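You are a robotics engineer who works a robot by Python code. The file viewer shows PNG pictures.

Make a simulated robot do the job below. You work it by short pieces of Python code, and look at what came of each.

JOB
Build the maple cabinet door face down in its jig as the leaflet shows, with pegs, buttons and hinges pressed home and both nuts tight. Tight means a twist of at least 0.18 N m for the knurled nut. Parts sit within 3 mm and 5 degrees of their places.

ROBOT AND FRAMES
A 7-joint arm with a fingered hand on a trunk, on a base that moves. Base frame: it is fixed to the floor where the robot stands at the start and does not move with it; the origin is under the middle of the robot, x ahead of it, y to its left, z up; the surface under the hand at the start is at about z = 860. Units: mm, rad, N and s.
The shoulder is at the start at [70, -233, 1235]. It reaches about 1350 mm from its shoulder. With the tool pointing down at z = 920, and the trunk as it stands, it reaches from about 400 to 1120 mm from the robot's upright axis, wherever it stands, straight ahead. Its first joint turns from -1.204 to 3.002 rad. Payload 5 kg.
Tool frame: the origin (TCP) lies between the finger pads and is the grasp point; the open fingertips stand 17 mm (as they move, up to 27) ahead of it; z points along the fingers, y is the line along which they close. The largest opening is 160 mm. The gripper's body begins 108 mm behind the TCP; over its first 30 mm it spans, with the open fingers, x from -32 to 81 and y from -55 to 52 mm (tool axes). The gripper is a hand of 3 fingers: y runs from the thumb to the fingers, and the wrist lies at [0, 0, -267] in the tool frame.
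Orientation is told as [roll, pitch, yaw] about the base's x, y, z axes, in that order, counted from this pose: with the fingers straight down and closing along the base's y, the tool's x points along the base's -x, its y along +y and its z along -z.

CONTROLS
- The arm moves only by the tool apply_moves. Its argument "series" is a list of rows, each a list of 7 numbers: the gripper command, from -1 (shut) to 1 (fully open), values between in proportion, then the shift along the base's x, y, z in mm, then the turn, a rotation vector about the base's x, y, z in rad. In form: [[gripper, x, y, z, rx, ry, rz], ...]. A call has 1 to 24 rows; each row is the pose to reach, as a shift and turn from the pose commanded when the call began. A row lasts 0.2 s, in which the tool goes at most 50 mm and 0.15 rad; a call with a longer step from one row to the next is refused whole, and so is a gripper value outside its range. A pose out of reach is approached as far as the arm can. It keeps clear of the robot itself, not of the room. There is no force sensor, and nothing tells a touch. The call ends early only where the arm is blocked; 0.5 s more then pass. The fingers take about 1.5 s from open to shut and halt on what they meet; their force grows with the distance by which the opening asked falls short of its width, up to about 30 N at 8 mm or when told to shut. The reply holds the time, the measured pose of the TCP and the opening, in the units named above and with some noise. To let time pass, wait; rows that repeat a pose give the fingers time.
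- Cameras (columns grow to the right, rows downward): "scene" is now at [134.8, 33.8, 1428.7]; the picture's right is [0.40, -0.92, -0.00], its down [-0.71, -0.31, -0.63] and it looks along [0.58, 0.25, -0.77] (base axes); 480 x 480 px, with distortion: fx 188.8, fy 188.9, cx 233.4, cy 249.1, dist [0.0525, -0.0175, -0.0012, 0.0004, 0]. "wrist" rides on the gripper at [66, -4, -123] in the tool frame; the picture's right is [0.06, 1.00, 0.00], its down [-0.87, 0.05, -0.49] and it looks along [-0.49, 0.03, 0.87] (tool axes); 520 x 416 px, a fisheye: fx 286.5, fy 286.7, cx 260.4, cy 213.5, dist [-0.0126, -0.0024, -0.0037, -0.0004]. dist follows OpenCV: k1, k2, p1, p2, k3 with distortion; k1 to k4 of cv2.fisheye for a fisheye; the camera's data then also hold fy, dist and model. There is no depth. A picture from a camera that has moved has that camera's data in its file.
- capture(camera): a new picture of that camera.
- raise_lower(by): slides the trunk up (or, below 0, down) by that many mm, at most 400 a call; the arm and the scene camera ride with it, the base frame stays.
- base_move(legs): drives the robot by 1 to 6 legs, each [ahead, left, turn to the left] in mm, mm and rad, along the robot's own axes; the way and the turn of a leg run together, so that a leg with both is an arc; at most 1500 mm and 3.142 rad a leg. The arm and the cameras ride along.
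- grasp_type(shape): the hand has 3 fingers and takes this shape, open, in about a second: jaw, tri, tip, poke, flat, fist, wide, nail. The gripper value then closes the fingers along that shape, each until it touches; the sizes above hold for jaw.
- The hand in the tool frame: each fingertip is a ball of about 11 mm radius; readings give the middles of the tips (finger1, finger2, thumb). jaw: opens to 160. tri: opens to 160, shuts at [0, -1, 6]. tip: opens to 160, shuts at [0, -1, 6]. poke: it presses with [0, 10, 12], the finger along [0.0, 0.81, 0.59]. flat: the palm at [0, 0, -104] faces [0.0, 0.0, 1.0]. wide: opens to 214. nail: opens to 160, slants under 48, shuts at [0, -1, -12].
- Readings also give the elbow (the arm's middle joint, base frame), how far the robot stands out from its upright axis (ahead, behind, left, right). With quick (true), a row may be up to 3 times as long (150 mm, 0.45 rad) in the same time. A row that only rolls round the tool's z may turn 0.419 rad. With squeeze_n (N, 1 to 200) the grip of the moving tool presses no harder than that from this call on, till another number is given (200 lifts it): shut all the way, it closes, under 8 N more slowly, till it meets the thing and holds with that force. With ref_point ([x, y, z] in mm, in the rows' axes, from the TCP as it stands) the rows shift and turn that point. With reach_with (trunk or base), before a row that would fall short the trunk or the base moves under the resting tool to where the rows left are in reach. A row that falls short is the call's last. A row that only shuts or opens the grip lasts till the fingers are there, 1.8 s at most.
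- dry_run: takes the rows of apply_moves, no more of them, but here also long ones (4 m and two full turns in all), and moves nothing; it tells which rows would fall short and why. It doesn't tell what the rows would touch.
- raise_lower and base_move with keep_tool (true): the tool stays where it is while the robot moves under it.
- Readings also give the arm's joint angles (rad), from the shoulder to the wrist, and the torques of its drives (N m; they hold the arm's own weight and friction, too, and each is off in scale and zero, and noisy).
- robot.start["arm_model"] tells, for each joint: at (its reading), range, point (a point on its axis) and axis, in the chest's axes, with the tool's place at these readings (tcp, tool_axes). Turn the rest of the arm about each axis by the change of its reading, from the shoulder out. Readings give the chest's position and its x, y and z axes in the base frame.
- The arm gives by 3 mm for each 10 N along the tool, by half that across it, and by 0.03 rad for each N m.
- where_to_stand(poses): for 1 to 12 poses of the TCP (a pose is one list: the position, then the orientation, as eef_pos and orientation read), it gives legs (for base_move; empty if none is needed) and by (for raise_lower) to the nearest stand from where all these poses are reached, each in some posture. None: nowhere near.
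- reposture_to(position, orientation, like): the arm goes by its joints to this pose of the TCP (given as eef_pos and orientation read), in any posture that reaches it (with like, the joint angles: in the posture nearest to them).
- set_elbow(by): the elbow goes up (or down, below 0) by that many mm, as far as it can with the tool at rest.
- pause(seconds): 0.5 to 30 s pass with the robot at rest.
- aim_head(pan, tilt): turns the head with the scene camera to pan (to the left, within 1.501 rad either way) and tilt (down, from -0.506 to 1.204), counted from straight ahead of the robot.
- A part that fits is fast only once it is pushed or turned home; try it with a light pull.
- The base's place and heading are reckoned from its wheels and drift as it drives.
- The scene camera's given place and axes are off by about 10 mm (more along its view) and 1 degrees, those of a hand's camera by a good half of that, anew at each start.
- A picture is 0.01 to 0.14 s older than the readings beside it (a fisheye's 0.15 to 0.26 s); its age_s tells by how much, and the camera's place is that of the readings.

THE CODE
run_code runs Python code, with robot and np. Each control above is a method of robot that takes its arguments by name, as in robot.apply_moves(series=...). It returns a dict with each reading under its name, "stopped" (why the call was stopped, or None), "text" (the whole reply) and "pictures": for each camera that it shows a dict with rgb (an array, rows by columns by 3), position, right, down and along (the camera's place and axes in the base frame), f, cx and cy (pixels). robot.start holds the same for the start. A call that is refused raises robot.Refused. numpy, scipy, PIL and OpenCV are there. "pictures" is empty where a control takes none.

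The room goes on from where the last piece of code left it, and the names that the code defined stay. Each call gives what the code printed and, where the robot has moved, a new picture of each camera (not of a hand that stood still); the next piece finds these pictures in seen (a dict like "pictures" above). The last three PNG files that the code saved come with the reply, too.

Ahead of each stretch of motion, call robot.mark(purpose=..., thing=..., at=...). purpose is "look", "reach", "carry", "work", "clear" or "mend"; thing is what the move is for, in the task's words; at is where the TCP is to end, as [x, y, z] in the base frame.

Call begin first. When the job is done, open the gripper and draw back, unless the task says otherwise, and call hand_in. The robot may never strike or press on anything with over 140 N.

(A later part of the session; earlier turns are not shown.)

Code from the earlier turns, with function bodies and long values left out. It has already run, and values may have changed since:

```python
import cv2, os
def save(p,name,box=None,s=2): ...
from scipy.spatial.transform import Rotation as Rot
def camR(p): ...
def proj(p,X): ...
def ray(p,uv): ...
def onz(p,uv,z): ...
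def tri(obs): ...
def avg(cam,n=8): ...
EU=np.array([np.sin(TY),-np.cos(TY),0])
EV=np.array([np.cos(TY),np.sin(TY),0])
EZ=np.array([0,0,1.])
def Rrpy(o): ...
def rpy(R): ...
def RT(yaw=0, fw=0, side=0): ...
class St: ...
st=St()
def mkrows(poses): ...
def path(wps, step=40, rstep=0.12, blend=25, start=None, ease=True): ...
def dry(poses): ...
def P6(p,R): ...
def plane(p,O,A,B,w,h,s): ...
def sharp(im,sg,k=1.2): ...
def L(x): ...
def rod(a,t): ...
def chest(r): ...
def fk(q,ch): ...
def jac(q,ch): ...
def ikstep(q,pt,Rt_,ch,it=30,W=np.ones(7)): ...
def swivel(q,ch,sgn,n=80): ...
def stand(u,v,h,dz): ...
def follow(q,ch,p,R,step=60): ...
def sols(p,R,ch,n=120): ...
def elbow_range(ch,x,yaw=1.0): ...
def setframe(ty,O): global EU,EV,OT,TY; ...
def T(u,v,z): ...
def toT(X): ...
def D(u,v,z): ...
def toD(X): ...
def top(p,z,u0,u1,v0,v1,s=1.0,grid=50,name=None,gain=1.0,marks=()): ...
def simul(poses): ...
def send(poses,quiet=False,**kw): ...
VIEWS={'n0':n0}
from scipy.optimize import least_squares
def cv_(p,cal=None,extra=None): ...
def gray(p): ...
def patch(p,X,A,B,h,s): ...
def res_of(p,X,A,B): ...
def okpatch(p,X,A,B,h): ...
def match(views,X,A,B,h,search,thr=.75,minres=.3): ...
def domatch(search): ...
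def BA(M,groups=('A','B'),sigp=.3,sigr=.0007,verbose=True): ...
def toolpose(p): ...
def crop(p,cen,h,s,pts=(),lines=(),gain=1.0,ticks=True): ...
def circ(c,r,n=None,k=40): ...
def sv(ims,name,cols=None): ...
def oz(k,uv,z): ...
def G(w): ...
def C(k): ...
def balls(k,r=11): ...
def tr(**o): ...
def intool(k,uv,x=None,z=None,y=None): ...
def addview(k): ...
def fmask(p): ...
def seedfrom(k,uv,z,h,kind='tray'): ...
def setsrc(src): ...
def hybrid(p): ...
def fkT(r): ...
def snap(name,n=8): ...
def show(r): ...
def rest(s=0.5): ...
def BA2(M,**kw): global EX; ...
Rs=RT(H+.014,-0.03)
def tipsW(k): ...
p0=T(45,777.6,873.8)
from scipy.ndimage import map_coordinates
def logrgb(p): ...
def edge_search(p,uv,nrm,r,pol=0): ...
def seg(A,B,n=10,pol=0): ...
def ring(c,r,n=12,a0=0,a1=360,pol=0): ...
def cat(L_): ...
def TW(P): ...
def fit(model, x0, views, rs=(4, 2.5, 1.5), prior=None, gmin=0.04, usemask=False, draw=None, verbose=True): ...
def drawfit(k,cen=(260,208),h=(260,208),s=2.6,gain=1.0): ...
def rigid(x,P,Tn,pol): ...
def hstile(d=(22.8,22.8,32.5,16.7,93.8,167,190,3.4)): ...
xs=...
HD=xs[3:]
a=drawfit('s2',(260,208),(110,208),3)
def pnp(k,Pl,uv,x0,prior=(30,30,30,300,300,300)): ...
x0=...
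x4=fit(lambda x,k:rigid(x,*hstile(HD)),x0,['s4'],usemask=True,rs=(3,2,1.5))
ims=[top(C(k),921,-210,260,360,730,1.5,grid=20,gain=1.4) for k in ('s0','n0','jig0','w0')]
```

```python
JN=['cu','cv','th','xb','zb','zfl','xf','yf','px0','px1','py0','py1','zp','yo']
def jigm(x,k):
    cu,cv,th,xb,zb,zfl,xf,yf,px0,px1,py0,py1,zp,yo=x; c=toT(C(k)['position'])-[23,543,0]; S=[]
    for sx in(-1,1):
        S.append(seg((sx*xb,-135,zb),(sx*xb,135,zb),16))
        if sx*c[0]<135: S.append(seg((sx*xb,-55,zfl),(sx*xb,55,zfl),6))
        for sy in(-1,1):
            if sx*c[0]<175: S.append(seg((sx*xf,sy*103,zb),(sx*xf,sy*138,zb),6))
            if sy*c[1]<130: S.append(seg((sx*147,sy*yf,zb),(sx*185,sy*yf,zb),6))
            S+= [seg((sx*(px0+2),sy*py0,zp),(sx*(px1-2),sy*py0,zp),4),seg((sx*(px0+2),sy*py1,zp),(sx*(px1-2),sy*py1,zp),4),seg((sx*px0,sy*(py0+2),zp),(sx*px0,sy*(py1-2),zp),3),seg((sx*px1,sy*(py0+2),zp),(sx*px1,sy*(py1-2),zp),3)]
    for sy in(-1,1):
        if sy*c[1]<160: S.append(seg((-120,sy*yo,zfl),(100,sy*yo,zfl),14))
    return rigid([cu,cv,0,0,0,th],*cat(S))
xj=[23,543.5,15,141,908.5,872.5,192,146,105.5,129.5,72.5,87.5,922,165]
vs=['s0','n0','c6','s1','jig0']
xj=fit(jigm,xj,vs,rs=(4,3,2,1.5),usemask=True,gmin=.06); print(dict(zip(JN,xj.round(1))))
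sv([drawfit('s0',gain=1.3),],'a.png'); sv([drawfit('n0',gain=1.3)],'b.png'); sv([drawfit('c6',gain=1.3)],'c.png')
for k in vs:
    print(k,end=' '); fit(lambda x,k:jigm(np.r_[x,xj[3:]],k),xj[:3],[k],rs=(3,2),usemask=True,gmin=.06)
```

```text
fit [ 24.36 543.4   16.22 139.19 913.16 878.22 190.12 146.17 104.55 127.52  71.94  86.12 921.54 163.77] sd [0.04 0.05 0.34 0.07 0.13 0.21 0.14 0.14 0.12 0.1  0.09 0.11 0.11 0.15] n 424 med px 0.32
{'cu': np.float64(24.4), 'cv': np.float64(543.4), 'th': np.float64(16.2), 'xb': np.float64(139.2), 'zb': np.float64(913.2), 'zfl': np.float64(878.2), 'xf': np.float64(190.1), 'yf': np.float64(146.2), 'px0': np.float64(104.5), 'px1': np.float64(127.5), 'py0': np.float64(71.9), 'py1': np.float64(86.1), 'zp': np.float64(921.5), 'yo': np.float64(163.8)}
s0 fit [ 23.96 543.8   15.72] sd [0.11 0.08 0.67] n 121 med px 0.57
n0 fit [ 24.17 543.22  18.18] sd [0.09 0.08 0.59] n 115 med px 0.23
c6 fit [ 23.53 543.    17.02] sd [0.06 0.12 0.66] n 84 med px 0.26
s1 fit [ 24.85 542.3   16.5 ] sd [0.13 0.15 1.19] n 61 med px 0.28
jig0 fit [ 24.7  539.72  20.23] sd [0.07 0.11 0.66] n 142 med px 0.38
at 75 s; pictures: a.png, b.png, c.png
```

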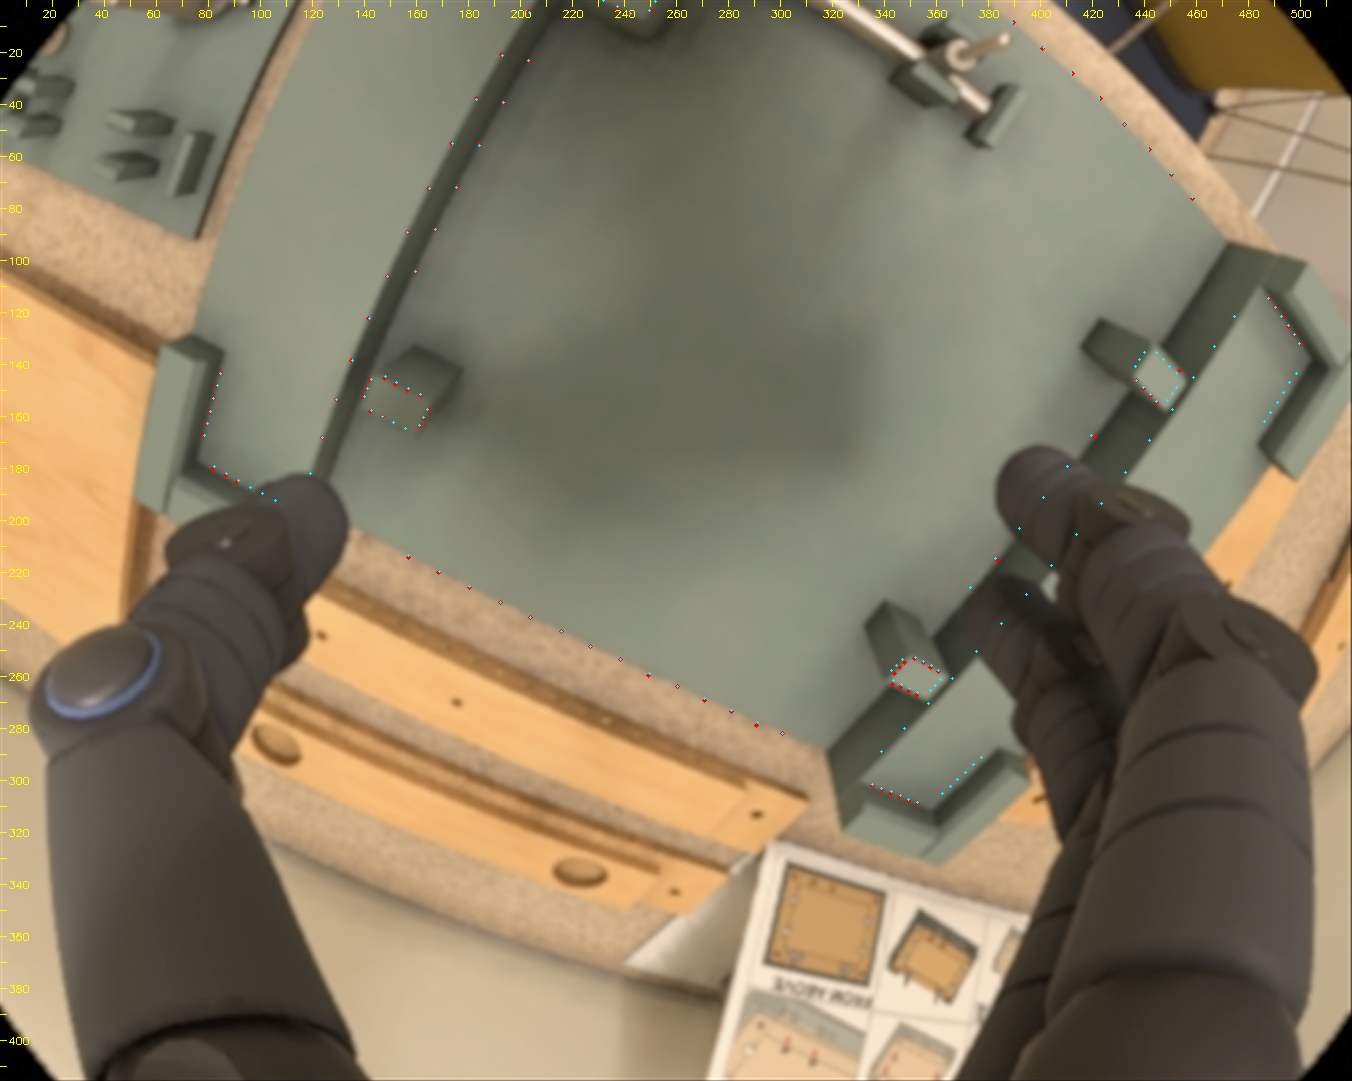

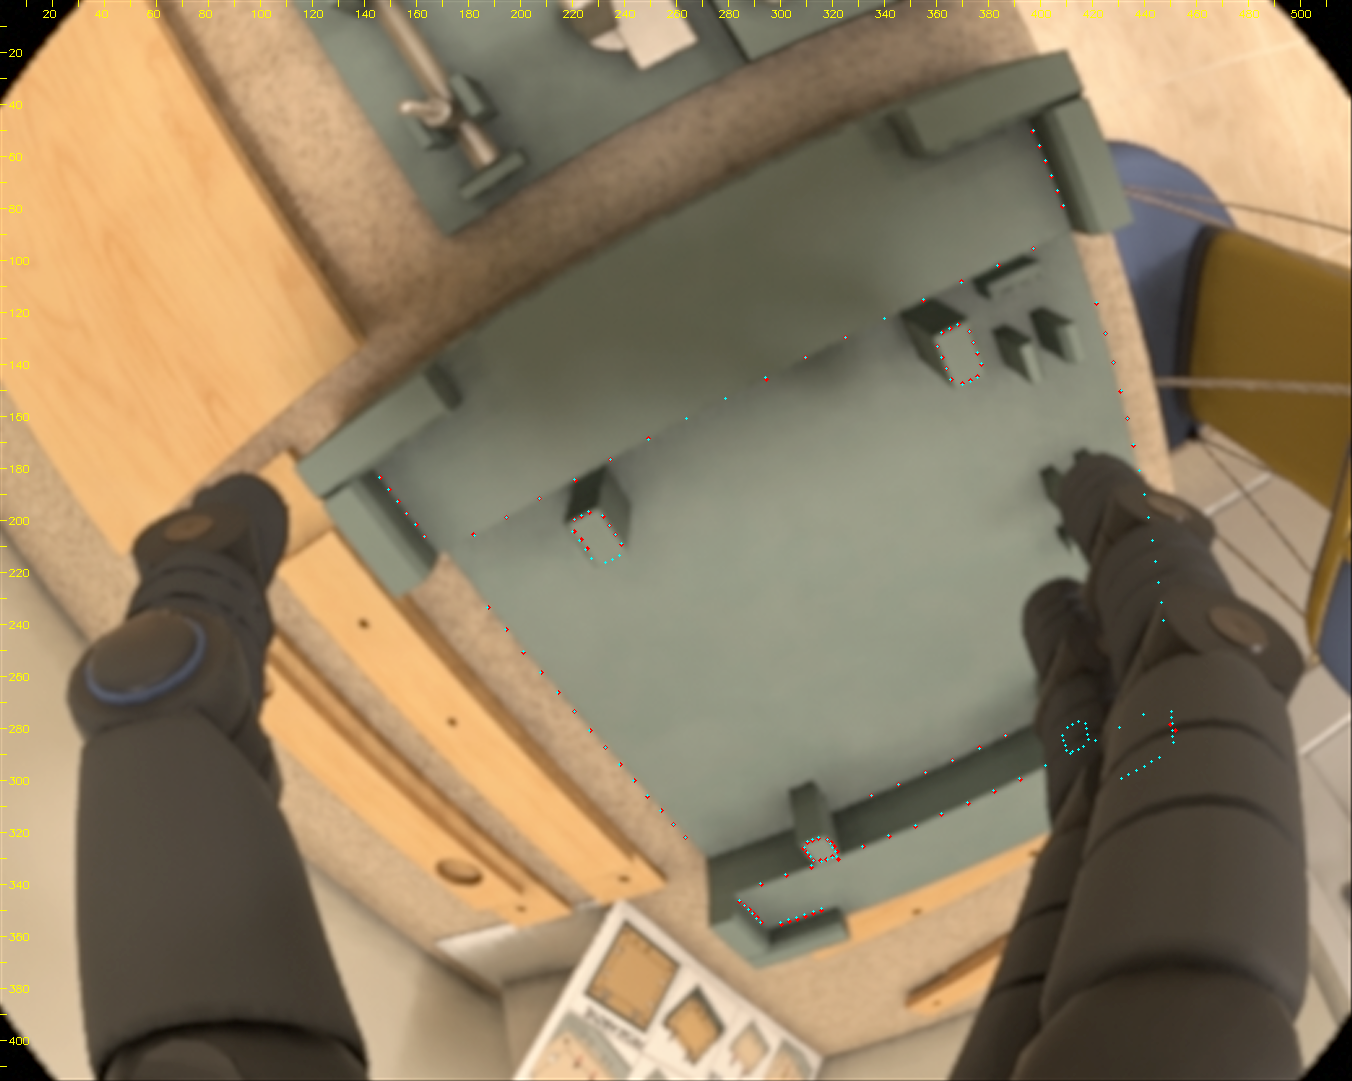

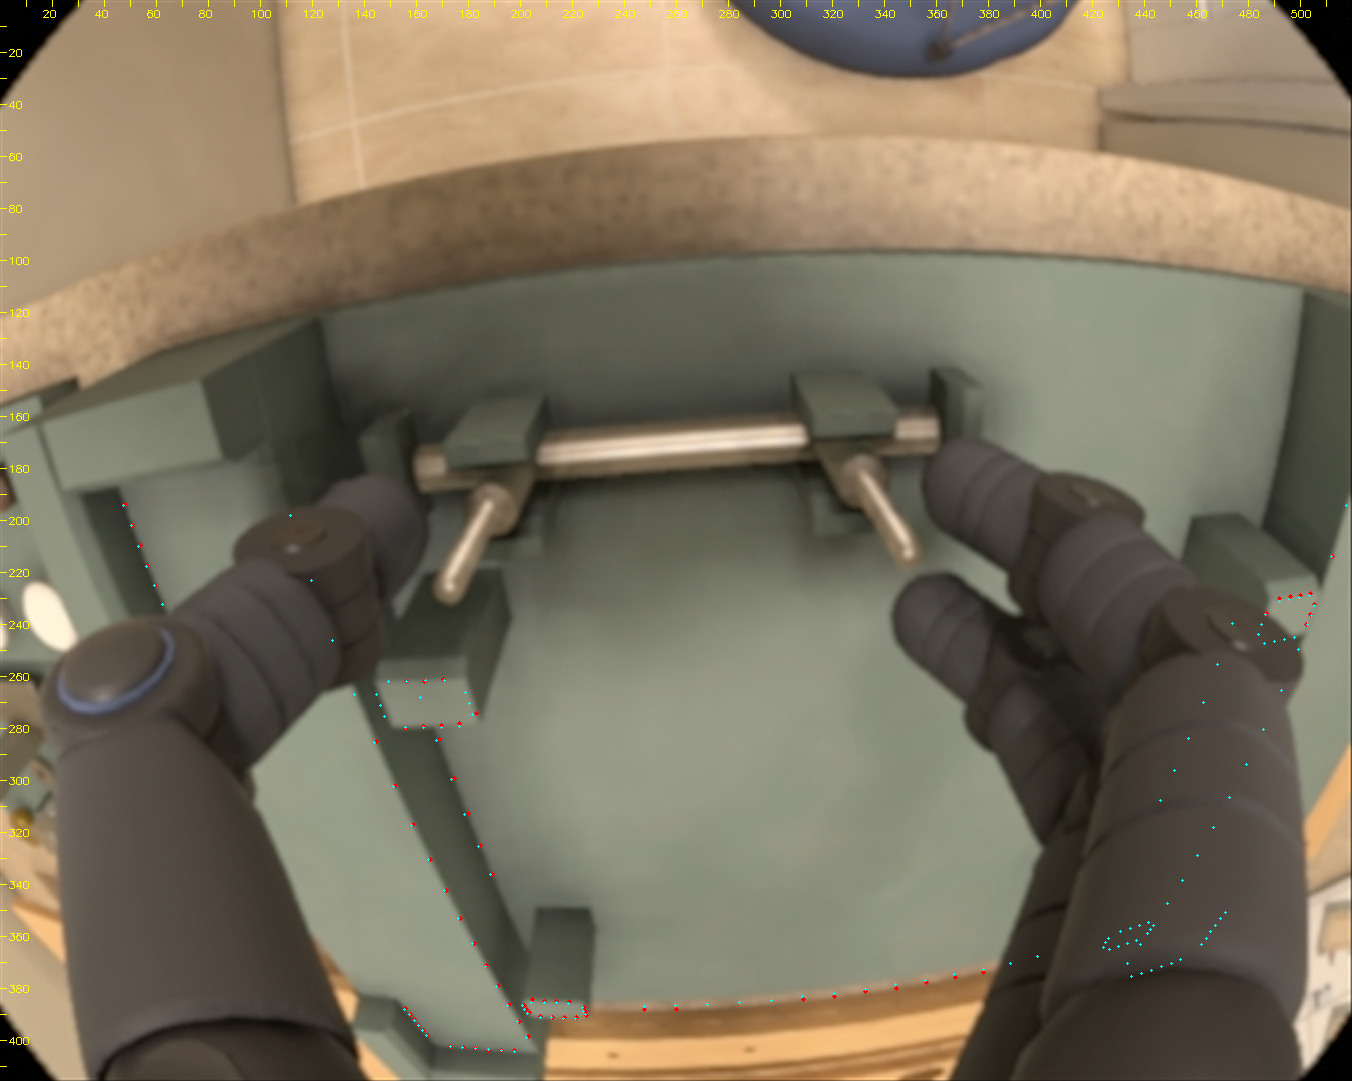

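```python
def jig6(x,k,xj_=None):
    xx_=np.array(xj if xj_ is None else xj_,float); xx_[:3]=x[:3]; P,Tn,pol=jigm(xx_,k); return P+[0,0,x[3]],Tn,pol
for k in ('c6','c1','s0','n0','s1','tray1','h11'):
    print(k,end=' '); fit(jig6,[*xj[:3],0],[k],rs=(4,3,2),usemask=True,gmin=.06)
print('left tip',tr(c6=(349.3,212.7),s0=(386,15)),'left post',tr(c6=(331.5,183),s0=(368,21)))
for z in (908,913):
    print(z,'post',oz('c6',[(331.5,183),(188.5,196)],z)[:,:2].ravel(),'tip',oz('c6',[(349.3,212.7),(172.3,226)],z+30)[:,:2].ravel())
```

```text
c6 fit [ 23.62 543.13  17.08  -0.16] sd [0.09 0.16 0.68 0.12] n 83 med px 0.27
c1 fit [ 22.53 539.68  13.24  -0.67] sd [0.08 0.16 0.78 0.13] n 75 med px 0.36
s0 fit [ 23.71 543.42  15.48   2.02] sd [0.06 0.1  0.54 0.1 ] n 129 med px 0.34
n0 fit [ 24.14 543.22  18.12  -0.07] sd [0.11 0.08 0.59 0.14] n 116 med px 0.22
s1 fit [ 24.8  542.37  16.03   0.03] sd [0.13 0.19 1.12 0.15] n 62 med px 0.26
tray1 fit [ 26.01 544.33  15.91  -1.19] sd [0.27 0.09 0.7  0.16] n 134 med px 0.28
h11 fit [ 24.9  542.99  21.01  -0.89] sd [1.29 0.8  2.61 1.15] n 19 med px 0.19
left tip (array([ 41.1 , 418.8 , 946.08]), array([ 0.5,  0. , -0.2, -0.1])) left post (array([ 41.38, 420.23, 910.77]), array([-0.7, -0. ,  0.4,  0.2]))
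908 post [ 40.28 421.47 119.42 424.07] tip [ 38.58 423.46 121.06 425.07]
913 post [ 41.55 419.26 117.89 421.77] tip [ 40.27 420.57 119.03 422.1 ]
at 75 s; pictures: none, as the robot has not moved
```

```python
BT=lambda: np.stack([EU,EV,EZ],1)
def grasp_tf(k,x):
    # object pose (table coordinates) -> pose in the commanded tool frame of that view
    P,R=VIEWS[k]['cmd']; Ro=BT()@Rot.from_rotvec(np.array(x[3:6])*1e-3).as_matrix(); return R.T@(T(*x[:3])-P),R.T@Ro
def tool_for(tf,pos,rv=(0,0,0)):
    Ro=BT()@Rot.from_rotvec(np.array(rv)*1e-3).as_matrix(); R=Ro@tf[1].T; return T(*pos)-R@tf[0],R
def obj_at(tf,P=None,R=None):
    P=st.p if P is None else P; R=st.R if R is None else R
    return np.r_[toT(P+R@tf[0]),Rot.from_matrix(BT().T@R@tf[1]).as_rotvec()*1e3]
tf=grasp_tf('s4',x4)
w1=tool_for(tf,(45,765,960),(-40,0,15)); w2=tool_for(tf,(32,600,985),(0,0,16.5)); w3=tool_for(tf,(24.5,419.8,962),(0,0,16.5))
ps=path([(*w1,-1),(*w2,-1),(*w3,-1)],step=28,blend=30); print(len(ps),simul(ps))
robot.mark(purpose='carry',thing='handle stile',at=L(tool_for(tf,(25.6,420.2,913),(0,0,16.5))[0]))
send(ps); rest(); snap('s5')
x5=fit(lambda x,k:rigid(x,*hstile(HD)),obj_at(tf),['s5'],usemask=True,rs=(4,3,2,1.5))
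sv([drawfit('s5',gain=1.3)],'a.png')
j5=fit(jig6,[*xj[:3],0],['s5'],rs=(3,2),usemask=True,gmin=.06)
sv([drawfit('s5',gain=1.3)],'b.png')
```

```text
17 (array([ 2.44,  0.49, -1.93,  2.3 , -1.09,  0.52, -0.19]), np.float64(361.0536295882302), np.float64(0.0017738273647200156))
t 78.6 cmd [ 24.72 419.58 983.64] read-cmd [1.2 0.1 0.9] fk-cmd [-0.5 -2.5  1.9] rot [ 2. -3. -0.] w 43.6 elb 359.0 q [ 2.43  0.48 -1.93  2.29 -1.09  0.51 -0.19] tq [34.59, -3.83, 14.29, -9.33, -0.1, -0.08, 0.21]
s5 cam-cmd [ 1.15 -0.31 -0.08] read-cmd [1.43 0.12 0.86] fk-cmd [ 0.73 -2.76  1.75] tips [[15.9, 31.4, 5.4], [-15.2, 31.5, 6.3], [0.3, -31.3, 2.8]] w 43.6
fit [ 24.47 419.87 961.59   9.92   5.07  14.76] sd [0.05 0.06 0.1  3.46 0.67 0.31] n 109 med px 0.15
fit [ 21.84 542.15  13.88  -0.16] sd [0.12 0.09 0.95 0.13] n 65 med px 0.39
at 79 s; pictures: scene, wrist, a.png, b.png
```

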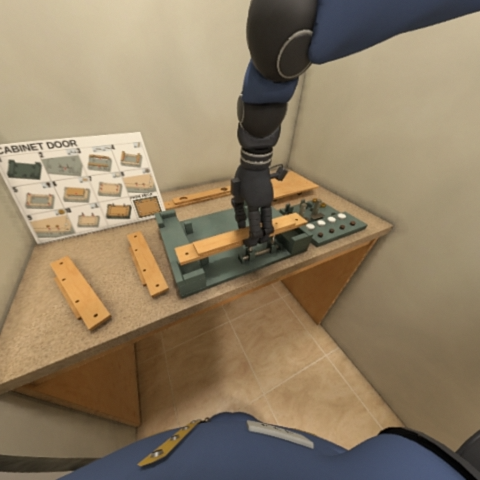

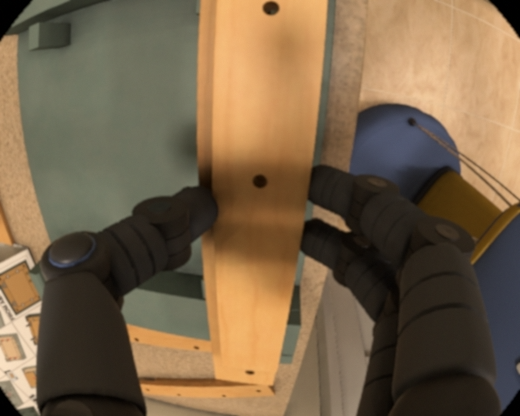

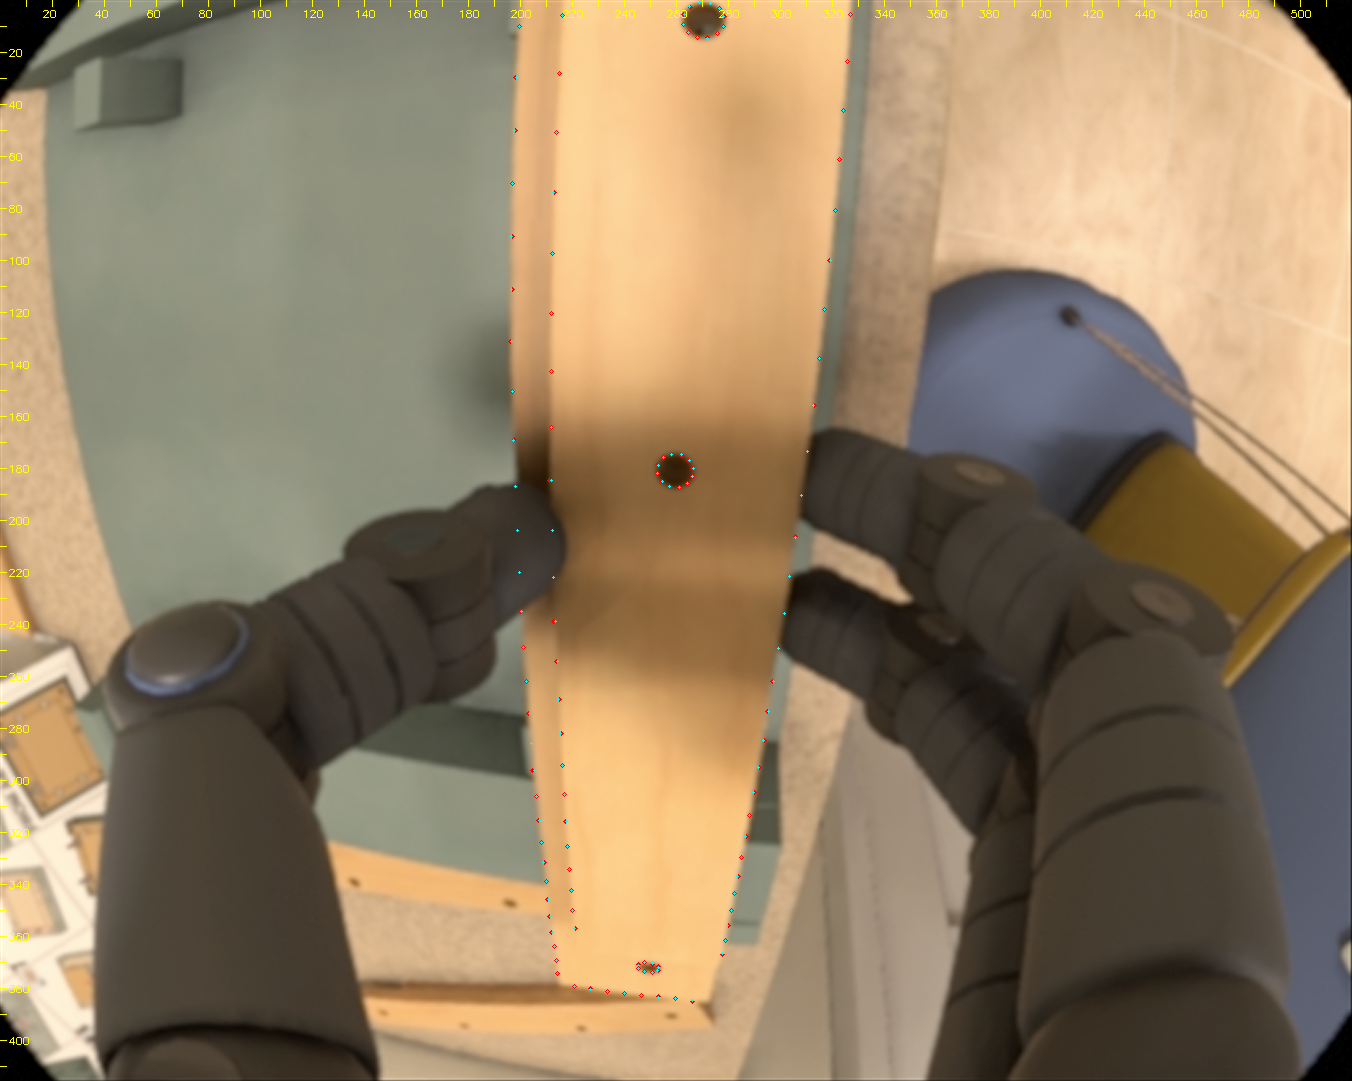

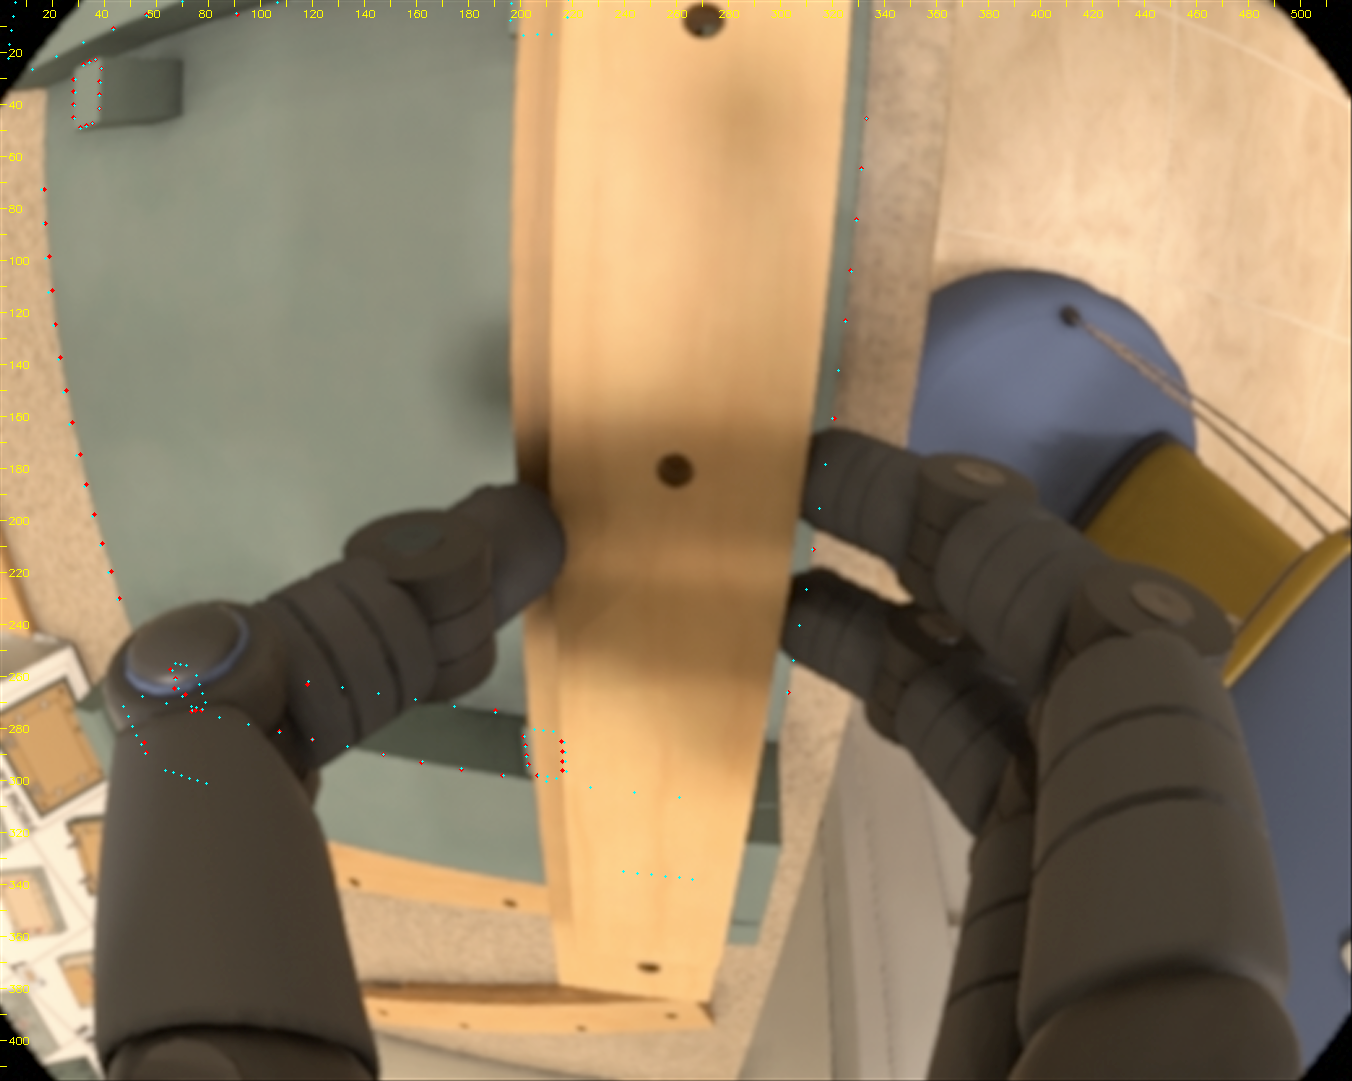

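```python
tf=grasp_tf('s5',x5)
ps=[(*tool_for(tf,(22.7,418.6,z),(0,0,15)),-1) for z in (956,950,946,943,940.5)]
send(ps); rest(); snap('s6')
print(obj_at(tf))
x6=fit(lambda x,k:rigid(x,*hstile(HD)),obj_at(tf),['s6'],usemask=True,rs=(4,3,2,1.5))
j6=fit(jig6,j5,['s6'],rs=(3,2),usemask=True,gmin=.06)
sv([crop(C('s6'),(270,15),(30,20),10,gain=1.5),crop(C('s6'),(260,181),(30,20),10,gain=1.5),crop(avg('scene'),(255,240),(60,35),6,gain=1.3)],'a.png',2)
```

```text
t 80.5 cmd [ 22.83 418.52 962.55] read-cmd [ 0.1 -1.4 -0.3] fk-cmd [-0.1 -4.2  1.3] rot [ 2. -2. -1.] w 42.9 elb 353.0 q [ 2.41  0.47 -1.95  2.31 -1.08  0.47 -0.17] tq [36.76, -2.58, 14.91, -8.49, -0.07, 0.04, 0.23]
s6 cam-cmd [-0.76 -0.04  0.82] read-cmd [ 0.03 -1.49  0.15] fk-cmd [ 0.1  -4.16  1.39] tips [[15.9, 31.4, 5.4], [-15.2, 31.5, 6.3], [0.3, -31.3, 2.8]] w 42.9
[ 22.7 418.6 940.5   0.    0.   15. ]
fit [ 22.95 418.48 940.12  14.2  -19.01  16.08] sd [0.06 0.05 0.1  3.49 0.7  0.32] n 107 med px 0.16
fit [ 22.3  543.36  10.43  -1.16] sd [0.16 0.09 1.14 0.19] n 59 med px 0.46
at 81 s; pictures: scene, wrist, a.png
```

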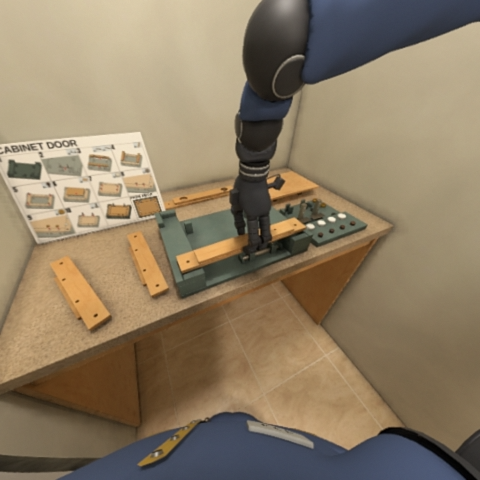

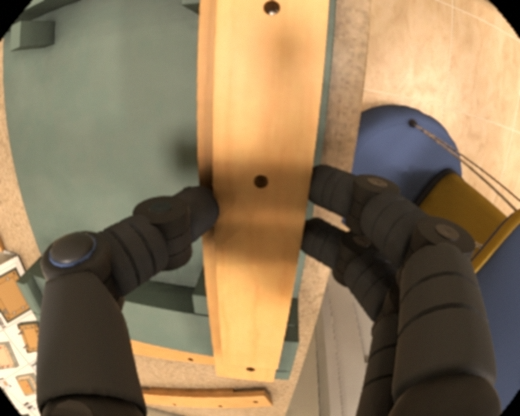

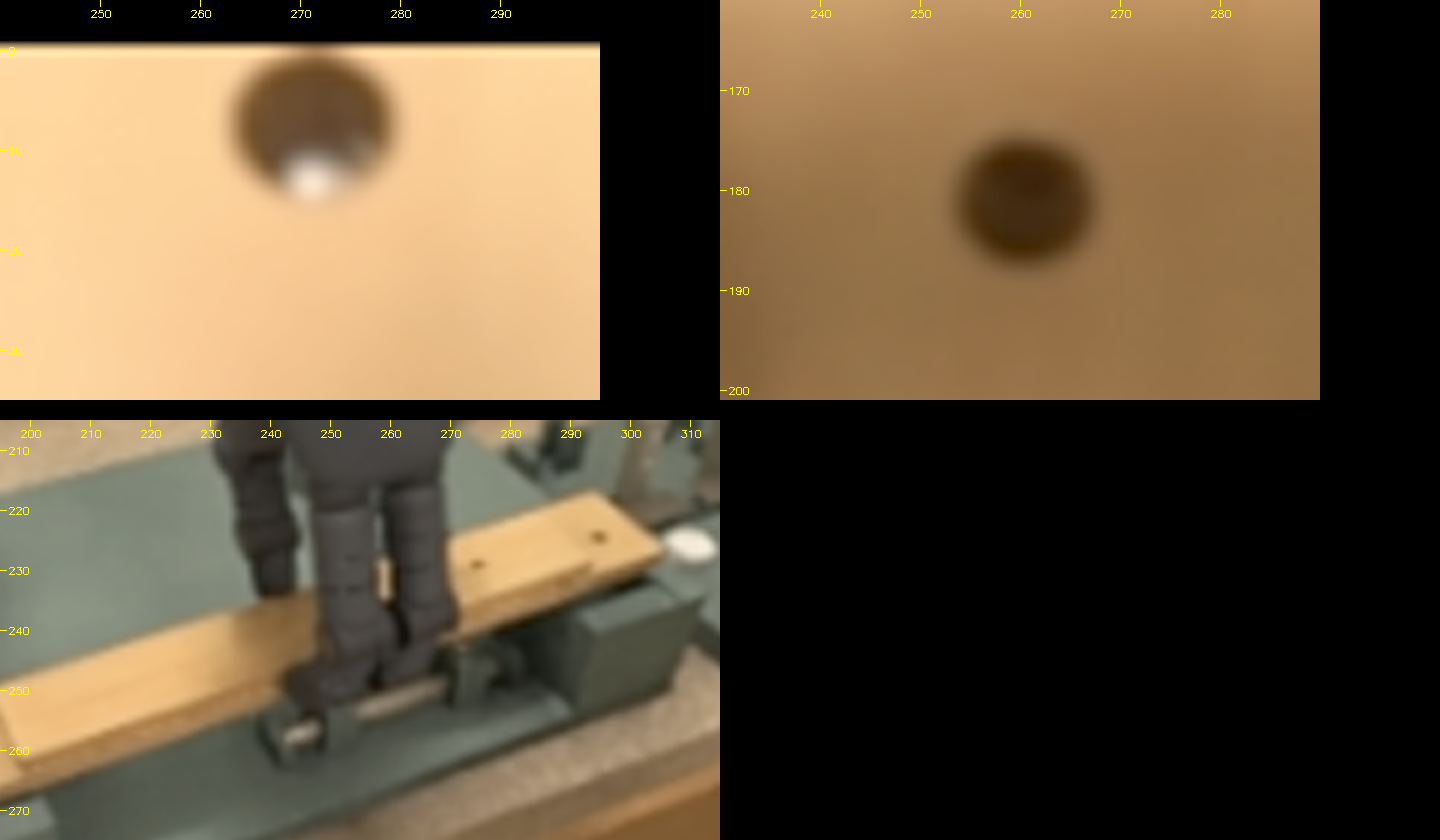

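```python
tf=grasp_tf('s6',x6)
ps=[(*tool_for(tf,(u,v,z),(0,0,15.5)),-1) for u,v,z in ((23.6,419.4,939.5),(24,419.8,935),(24,419.8,930),(24,419.8,924))]
send(ps); rest(); snap('s7')
print(obj_at(tf))
x7=fit(lambda x,k:rigid(x,*hstile(HD)),obj_at(tf),['s7'],usemask=True,rs=(4,3,2,1.5))
sv([drawfit('s7',gain=1.3)],'b.png')
sv([crop(avg('scene'),(245,255),(80,45),8,gain=1.3)],'a.png')
```

```text
t 82.2 cmd [ 24.3  420.16 946.43] read-cmd [ 0.9 -0.4  3.7] fk-cmd [-1.5 -3.5  3. ] rot [-1.  5. -0.] w 42.8 elb 363.0 q [ 2.38  0.48 -1.96  2.3  -1.07  0.46 -0.18] tq [36.87, -3.51, 15.01, -6.99, 0.1, 0.36, 0.27]
s7 cam-cmd [-1.95 -0.12  1.23] read-cmd [ 0.89 -0.45  3.87] fk-cmd [-1.42 -3.26  3.98] tips [[15.9, 31.4, 5.4], [-15.2, 31.5, 6.3], [-0.3, -30.4, 3.6]] w 42.8
[ 24.  419.8 924.   -0.   -0.   15.5]
fit [ 23.92 419.92 923.68  -2.18  24.99  18.95] sd [0.08 0.06 0.13 3.94 0.86 0.32] n 107 med px 0.18
at 83 s; pictures: scene, wrist, b.png, a.png
```

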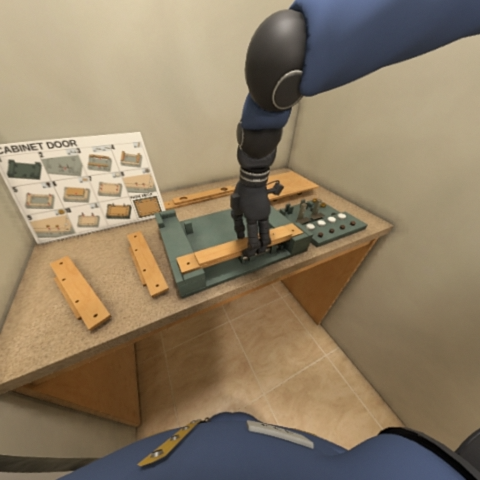

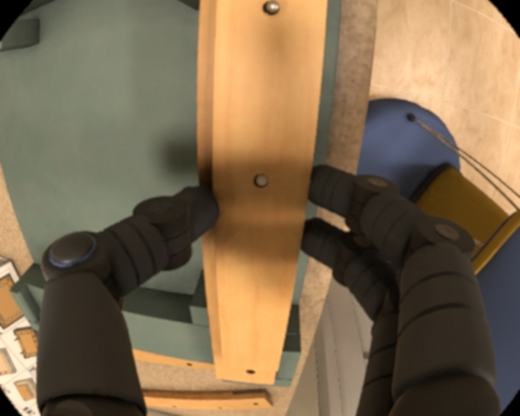

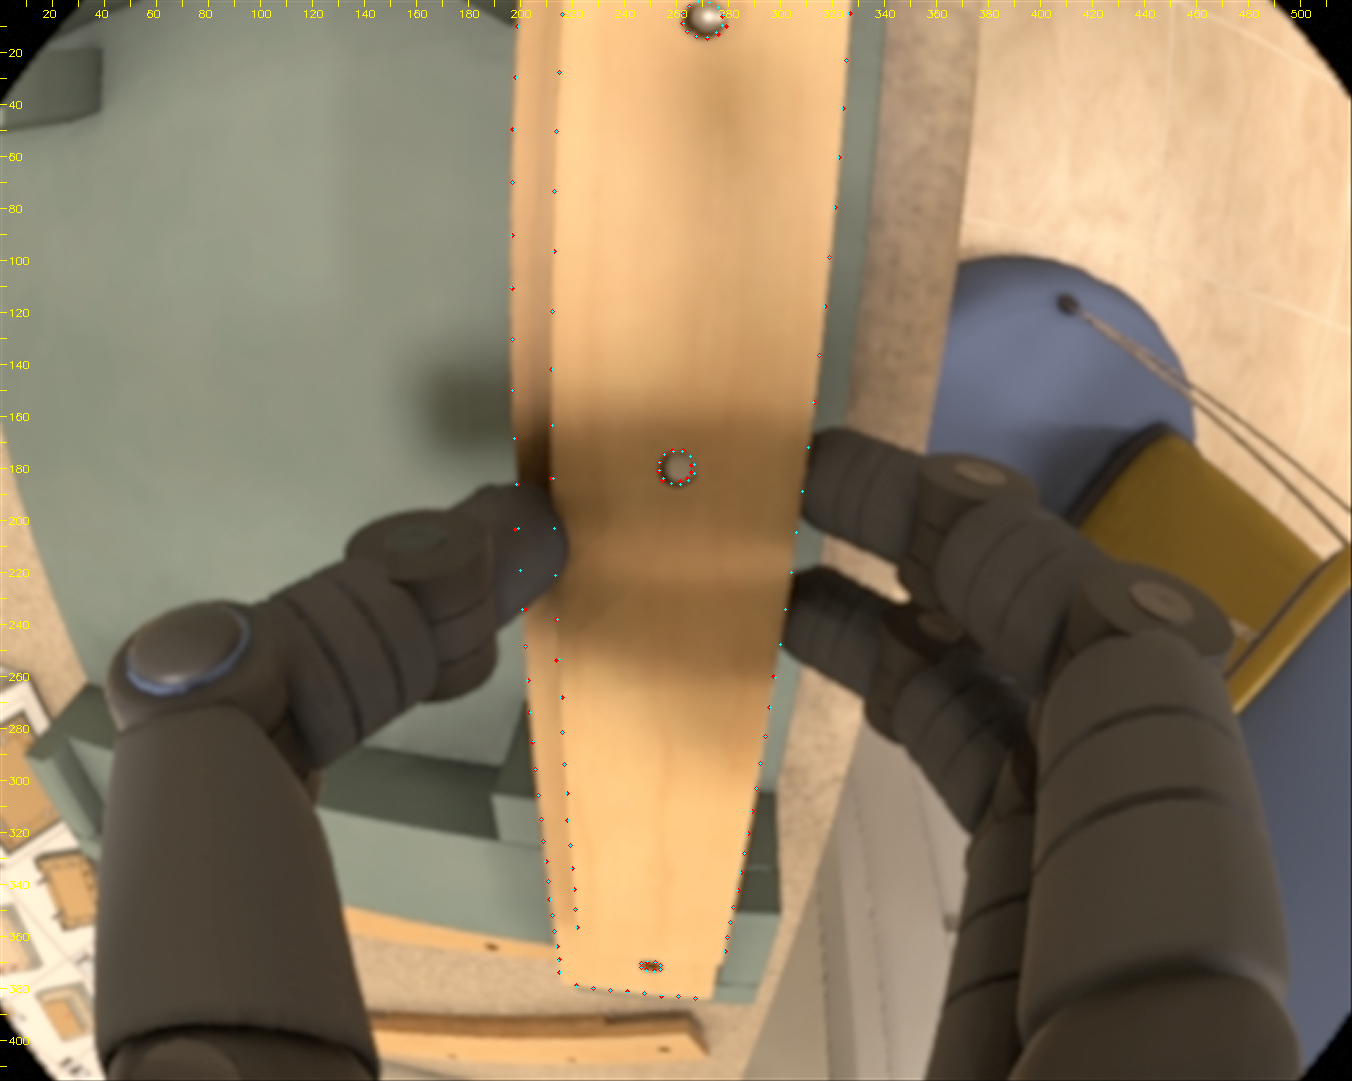

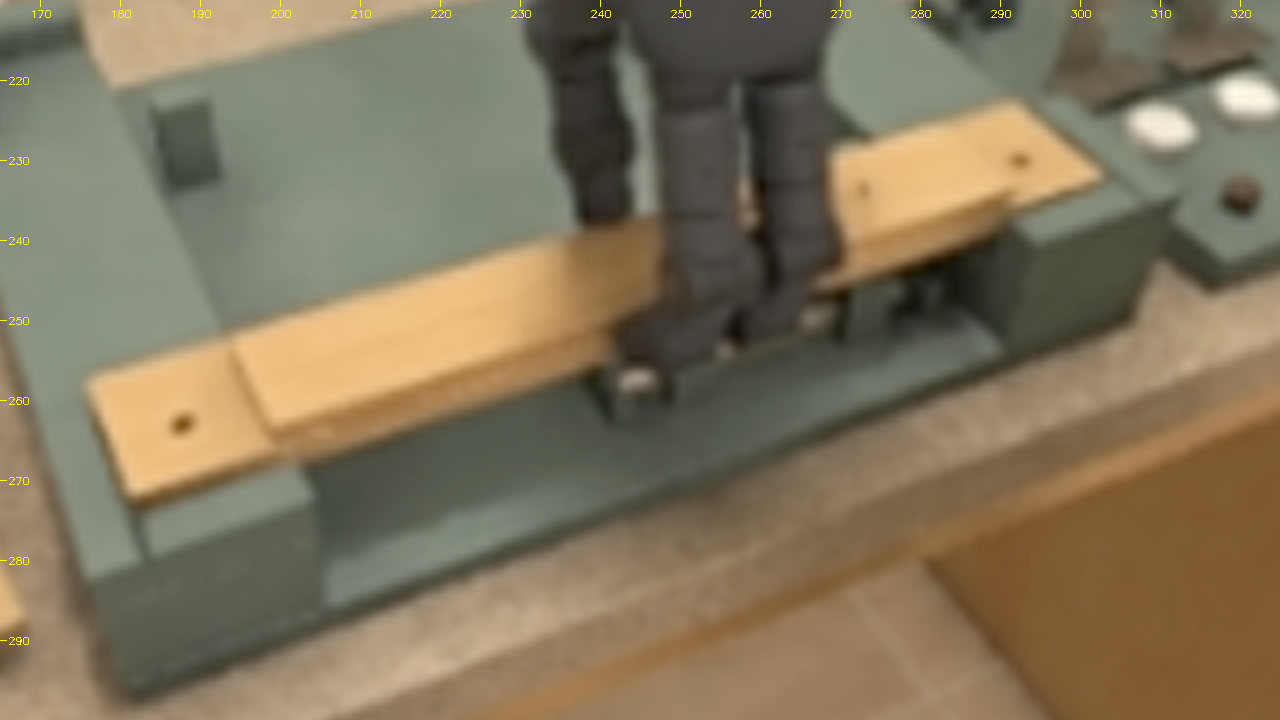

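```python
ps=[(*tool_for(tf,(u,v,z),(0,-8,14)),-1) for u,v,z in ((24.9,420.7,924),(24.9,420.7,921),(24.9,420.7,917.5))]
send(ps); rest(); snap('s8')
print(obj_at(tf))
x8=fit(lambda x,k:rigid(x,*hstile(HD)),obj_at(tf)+[0,0,0,0,15,0],['s8'],usemask=True,rs=(4,3,2,1.5))
sv([drawfit('s8',gain=1.3)],'b.png')
sv([crop(avg('scene'),(245,255),(80,45),8,gain=1.3)],'a.png')
```

```text
t 83.6 cmd [ 25.02 421.06 939.93] read-cmd [-0.1 -0.3  1.2] fk-cmd [-1.6 -3.6  1.3] rot [1. 3. 0.] w 42.4 elb 360.0 q [ 2.38  0.47 -1.97  2.31 -1.06  0.45 -0.17] tq [37.38, -2.92, 14.98, -7.82, -0.03, -0.11, 0.24]
s8 cam-cmd [-0.95 -0.28  0.17] read-cmd [ 0.   -0.33  1.37] fk-cmd [-1.47 -3.39  2.28] tips [[15.9, 31.4, 5.4], [-14.5, 30.4, 7.2], [0.2, -31.8, 2.6]] w 42.4
[ 24.9 420.7 917.5  -0.   -8.   14. ]
fit [ 24.61 420.79 917.03   7.8   13.16  16.91] sd [0.08 0.06 0.13 4.03 0.85 0.31] n 104 med px 0.18
at 84 s; pictures: scene, wrist, b.png, a.png
```

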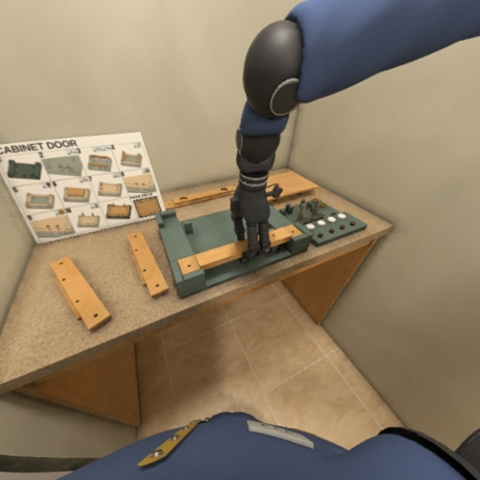

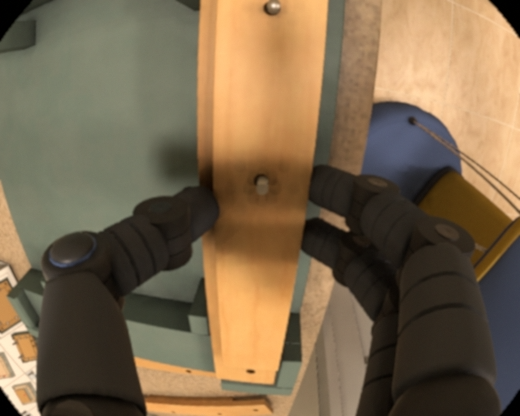

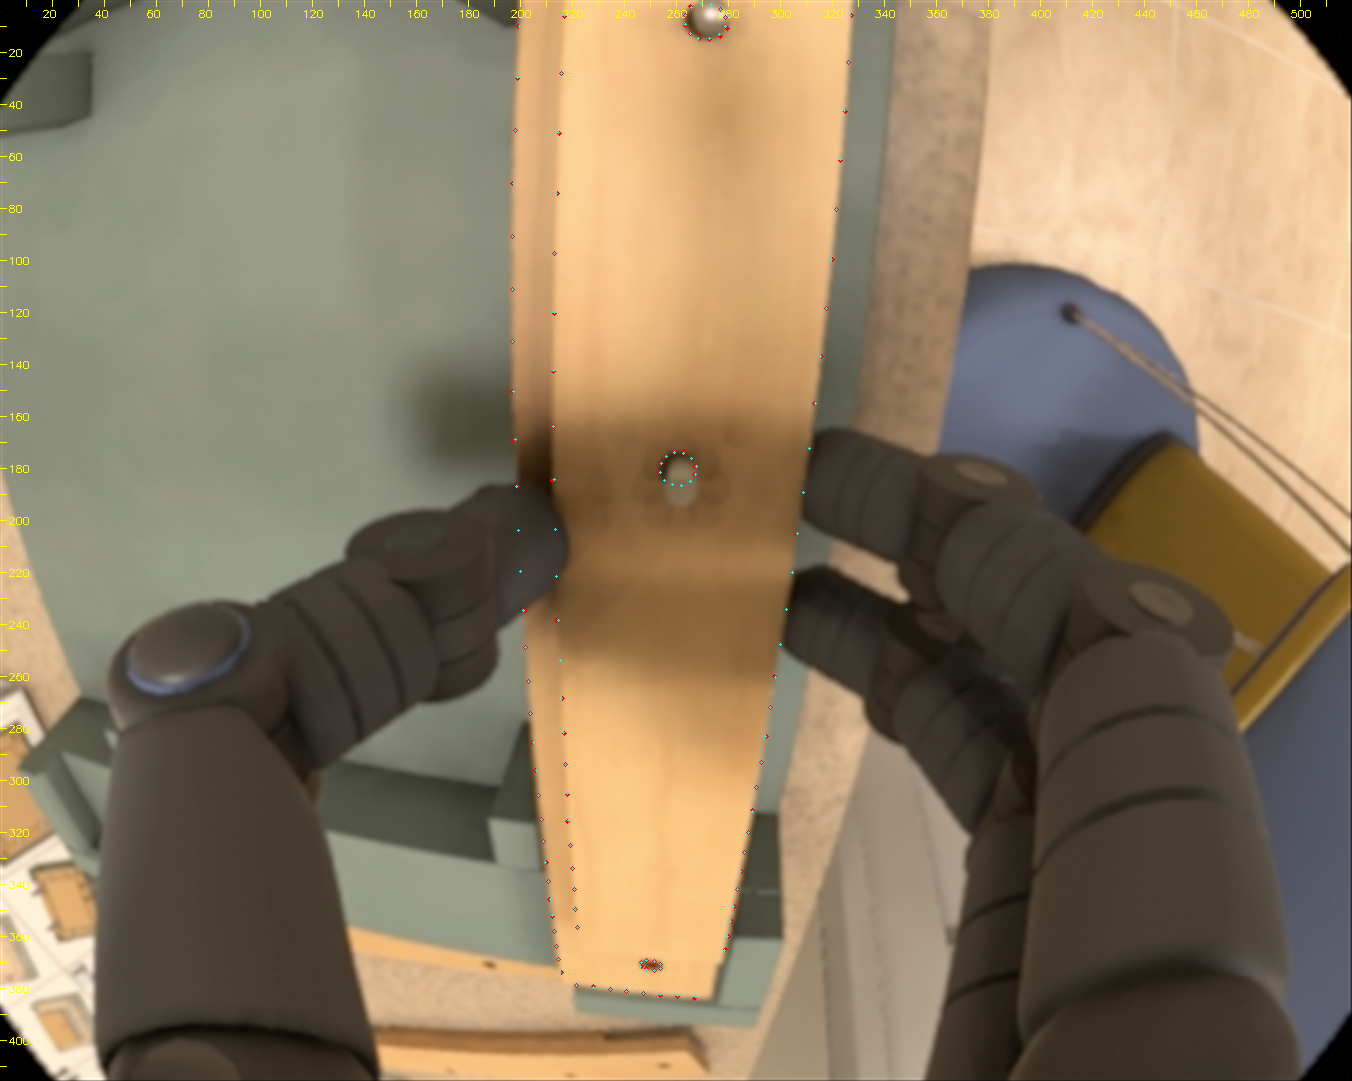

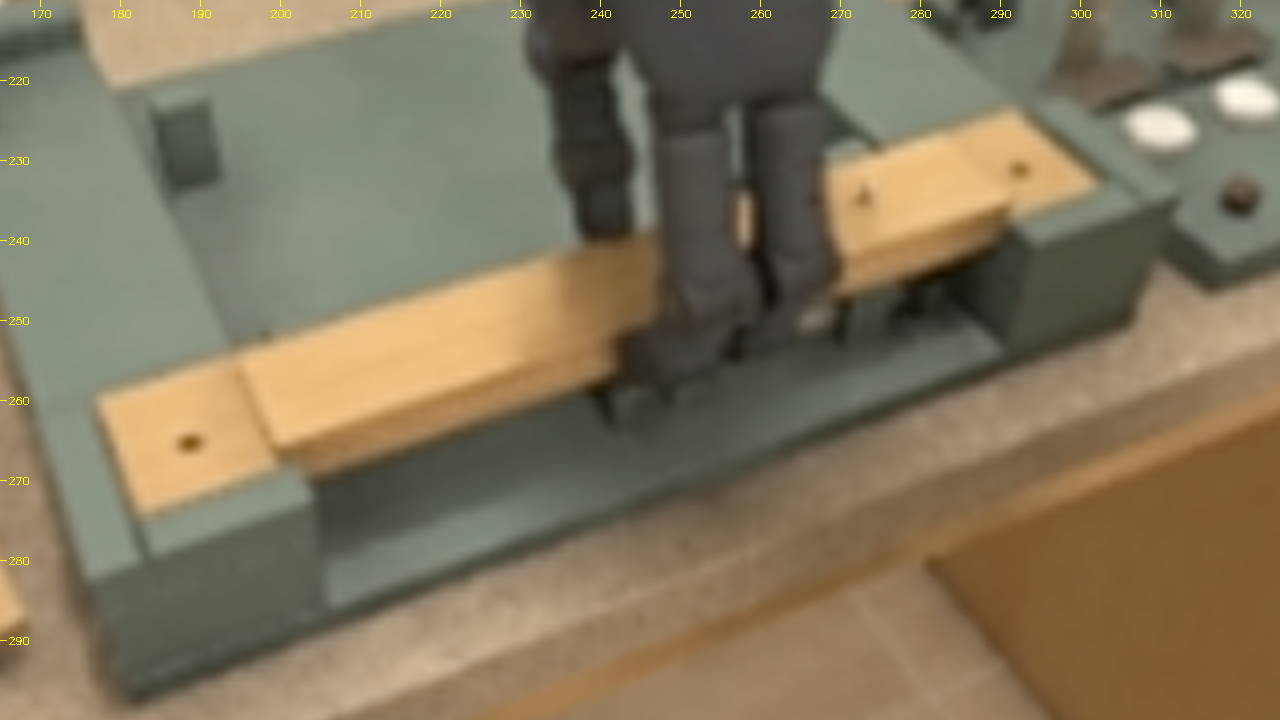

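```python
tf=grasp_tf('s8',x8)
ps=[(*tool_for(tf,(24.7,420.7,z),(0,2,16.5)),-1) for z in (914,911.5)]
send(ps); 
robot.mark(purpose='clear',thing='handle stile',at=L(st.p+[0,0,50]))
send([(st.p,st.R,G(72))],squeeze_n=200); snap('s9')
x9=fit(lambda x,k:rigid(x,*hstile(HD)),[24.7,420.7,912.5,0,0,16.5],['s9'],usemask=True,rs=(4,3,2,1.5))
j9=fit(jig6,j5,['s9'],rs=(3,2),usemask=True,gmin=.06)
sv([crop(avg('scene'),(245,255),(80,45),8,gain=1.3)],'a.png')
```

```text
t 84.8 cmd [ 24.85 421.15 934.4 ] read-cmd [ 0.2 -0.   2. ] fk-cmd [-0.6 -4.   2.6] rot [ 3. -0.  1.] w 42.4 elb 354.0 q [ 2.37  0.45 -1.98  2.31 -1.07  0.44 -0.17] tq [36.87, -2.38, 14.03, -6.64, -0.46, 0.36, 0.21]
t 85.9 cmd [ 24.85 421.15 934.4 ] read-cmd [ 0.3 -0.3  1.8] fk-cmd [-0.  -4.6  2.5] rot [ 3. -0.  1.] w 73.4 elb 354.0 q [ 2.37  0.45 -1.98  2.31 -1.07  0.44 -0.17] tq [36.39, -3.11, 14.02, -7.48, -0.04, 0.15, 0.19]
s9 cam-cmd [-0.48 -1.94  2.75] read-cmd [ 0.34 -0.26  1.8 ] fk-cmd [-0.04 -4.62  2.55] tips [[15.1, 46.5, 5.6], [-14.9, 46.8, 6.7], [-0.2, -49.7, 4.4]] w 73.4
fit [ 24.38 422.09 911.15  24.79   7.72  19.39] sd [0.07 0.06 0.12 4.22 0.84 0.33] n 116 med px 0.21
fit [ 24.16 543.74  19.48  -0.25] sd [0.35 0.08 1.22 0.25] n 51 med px 0.38
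at 86 s; pictures: scene, wrist, a.png
```

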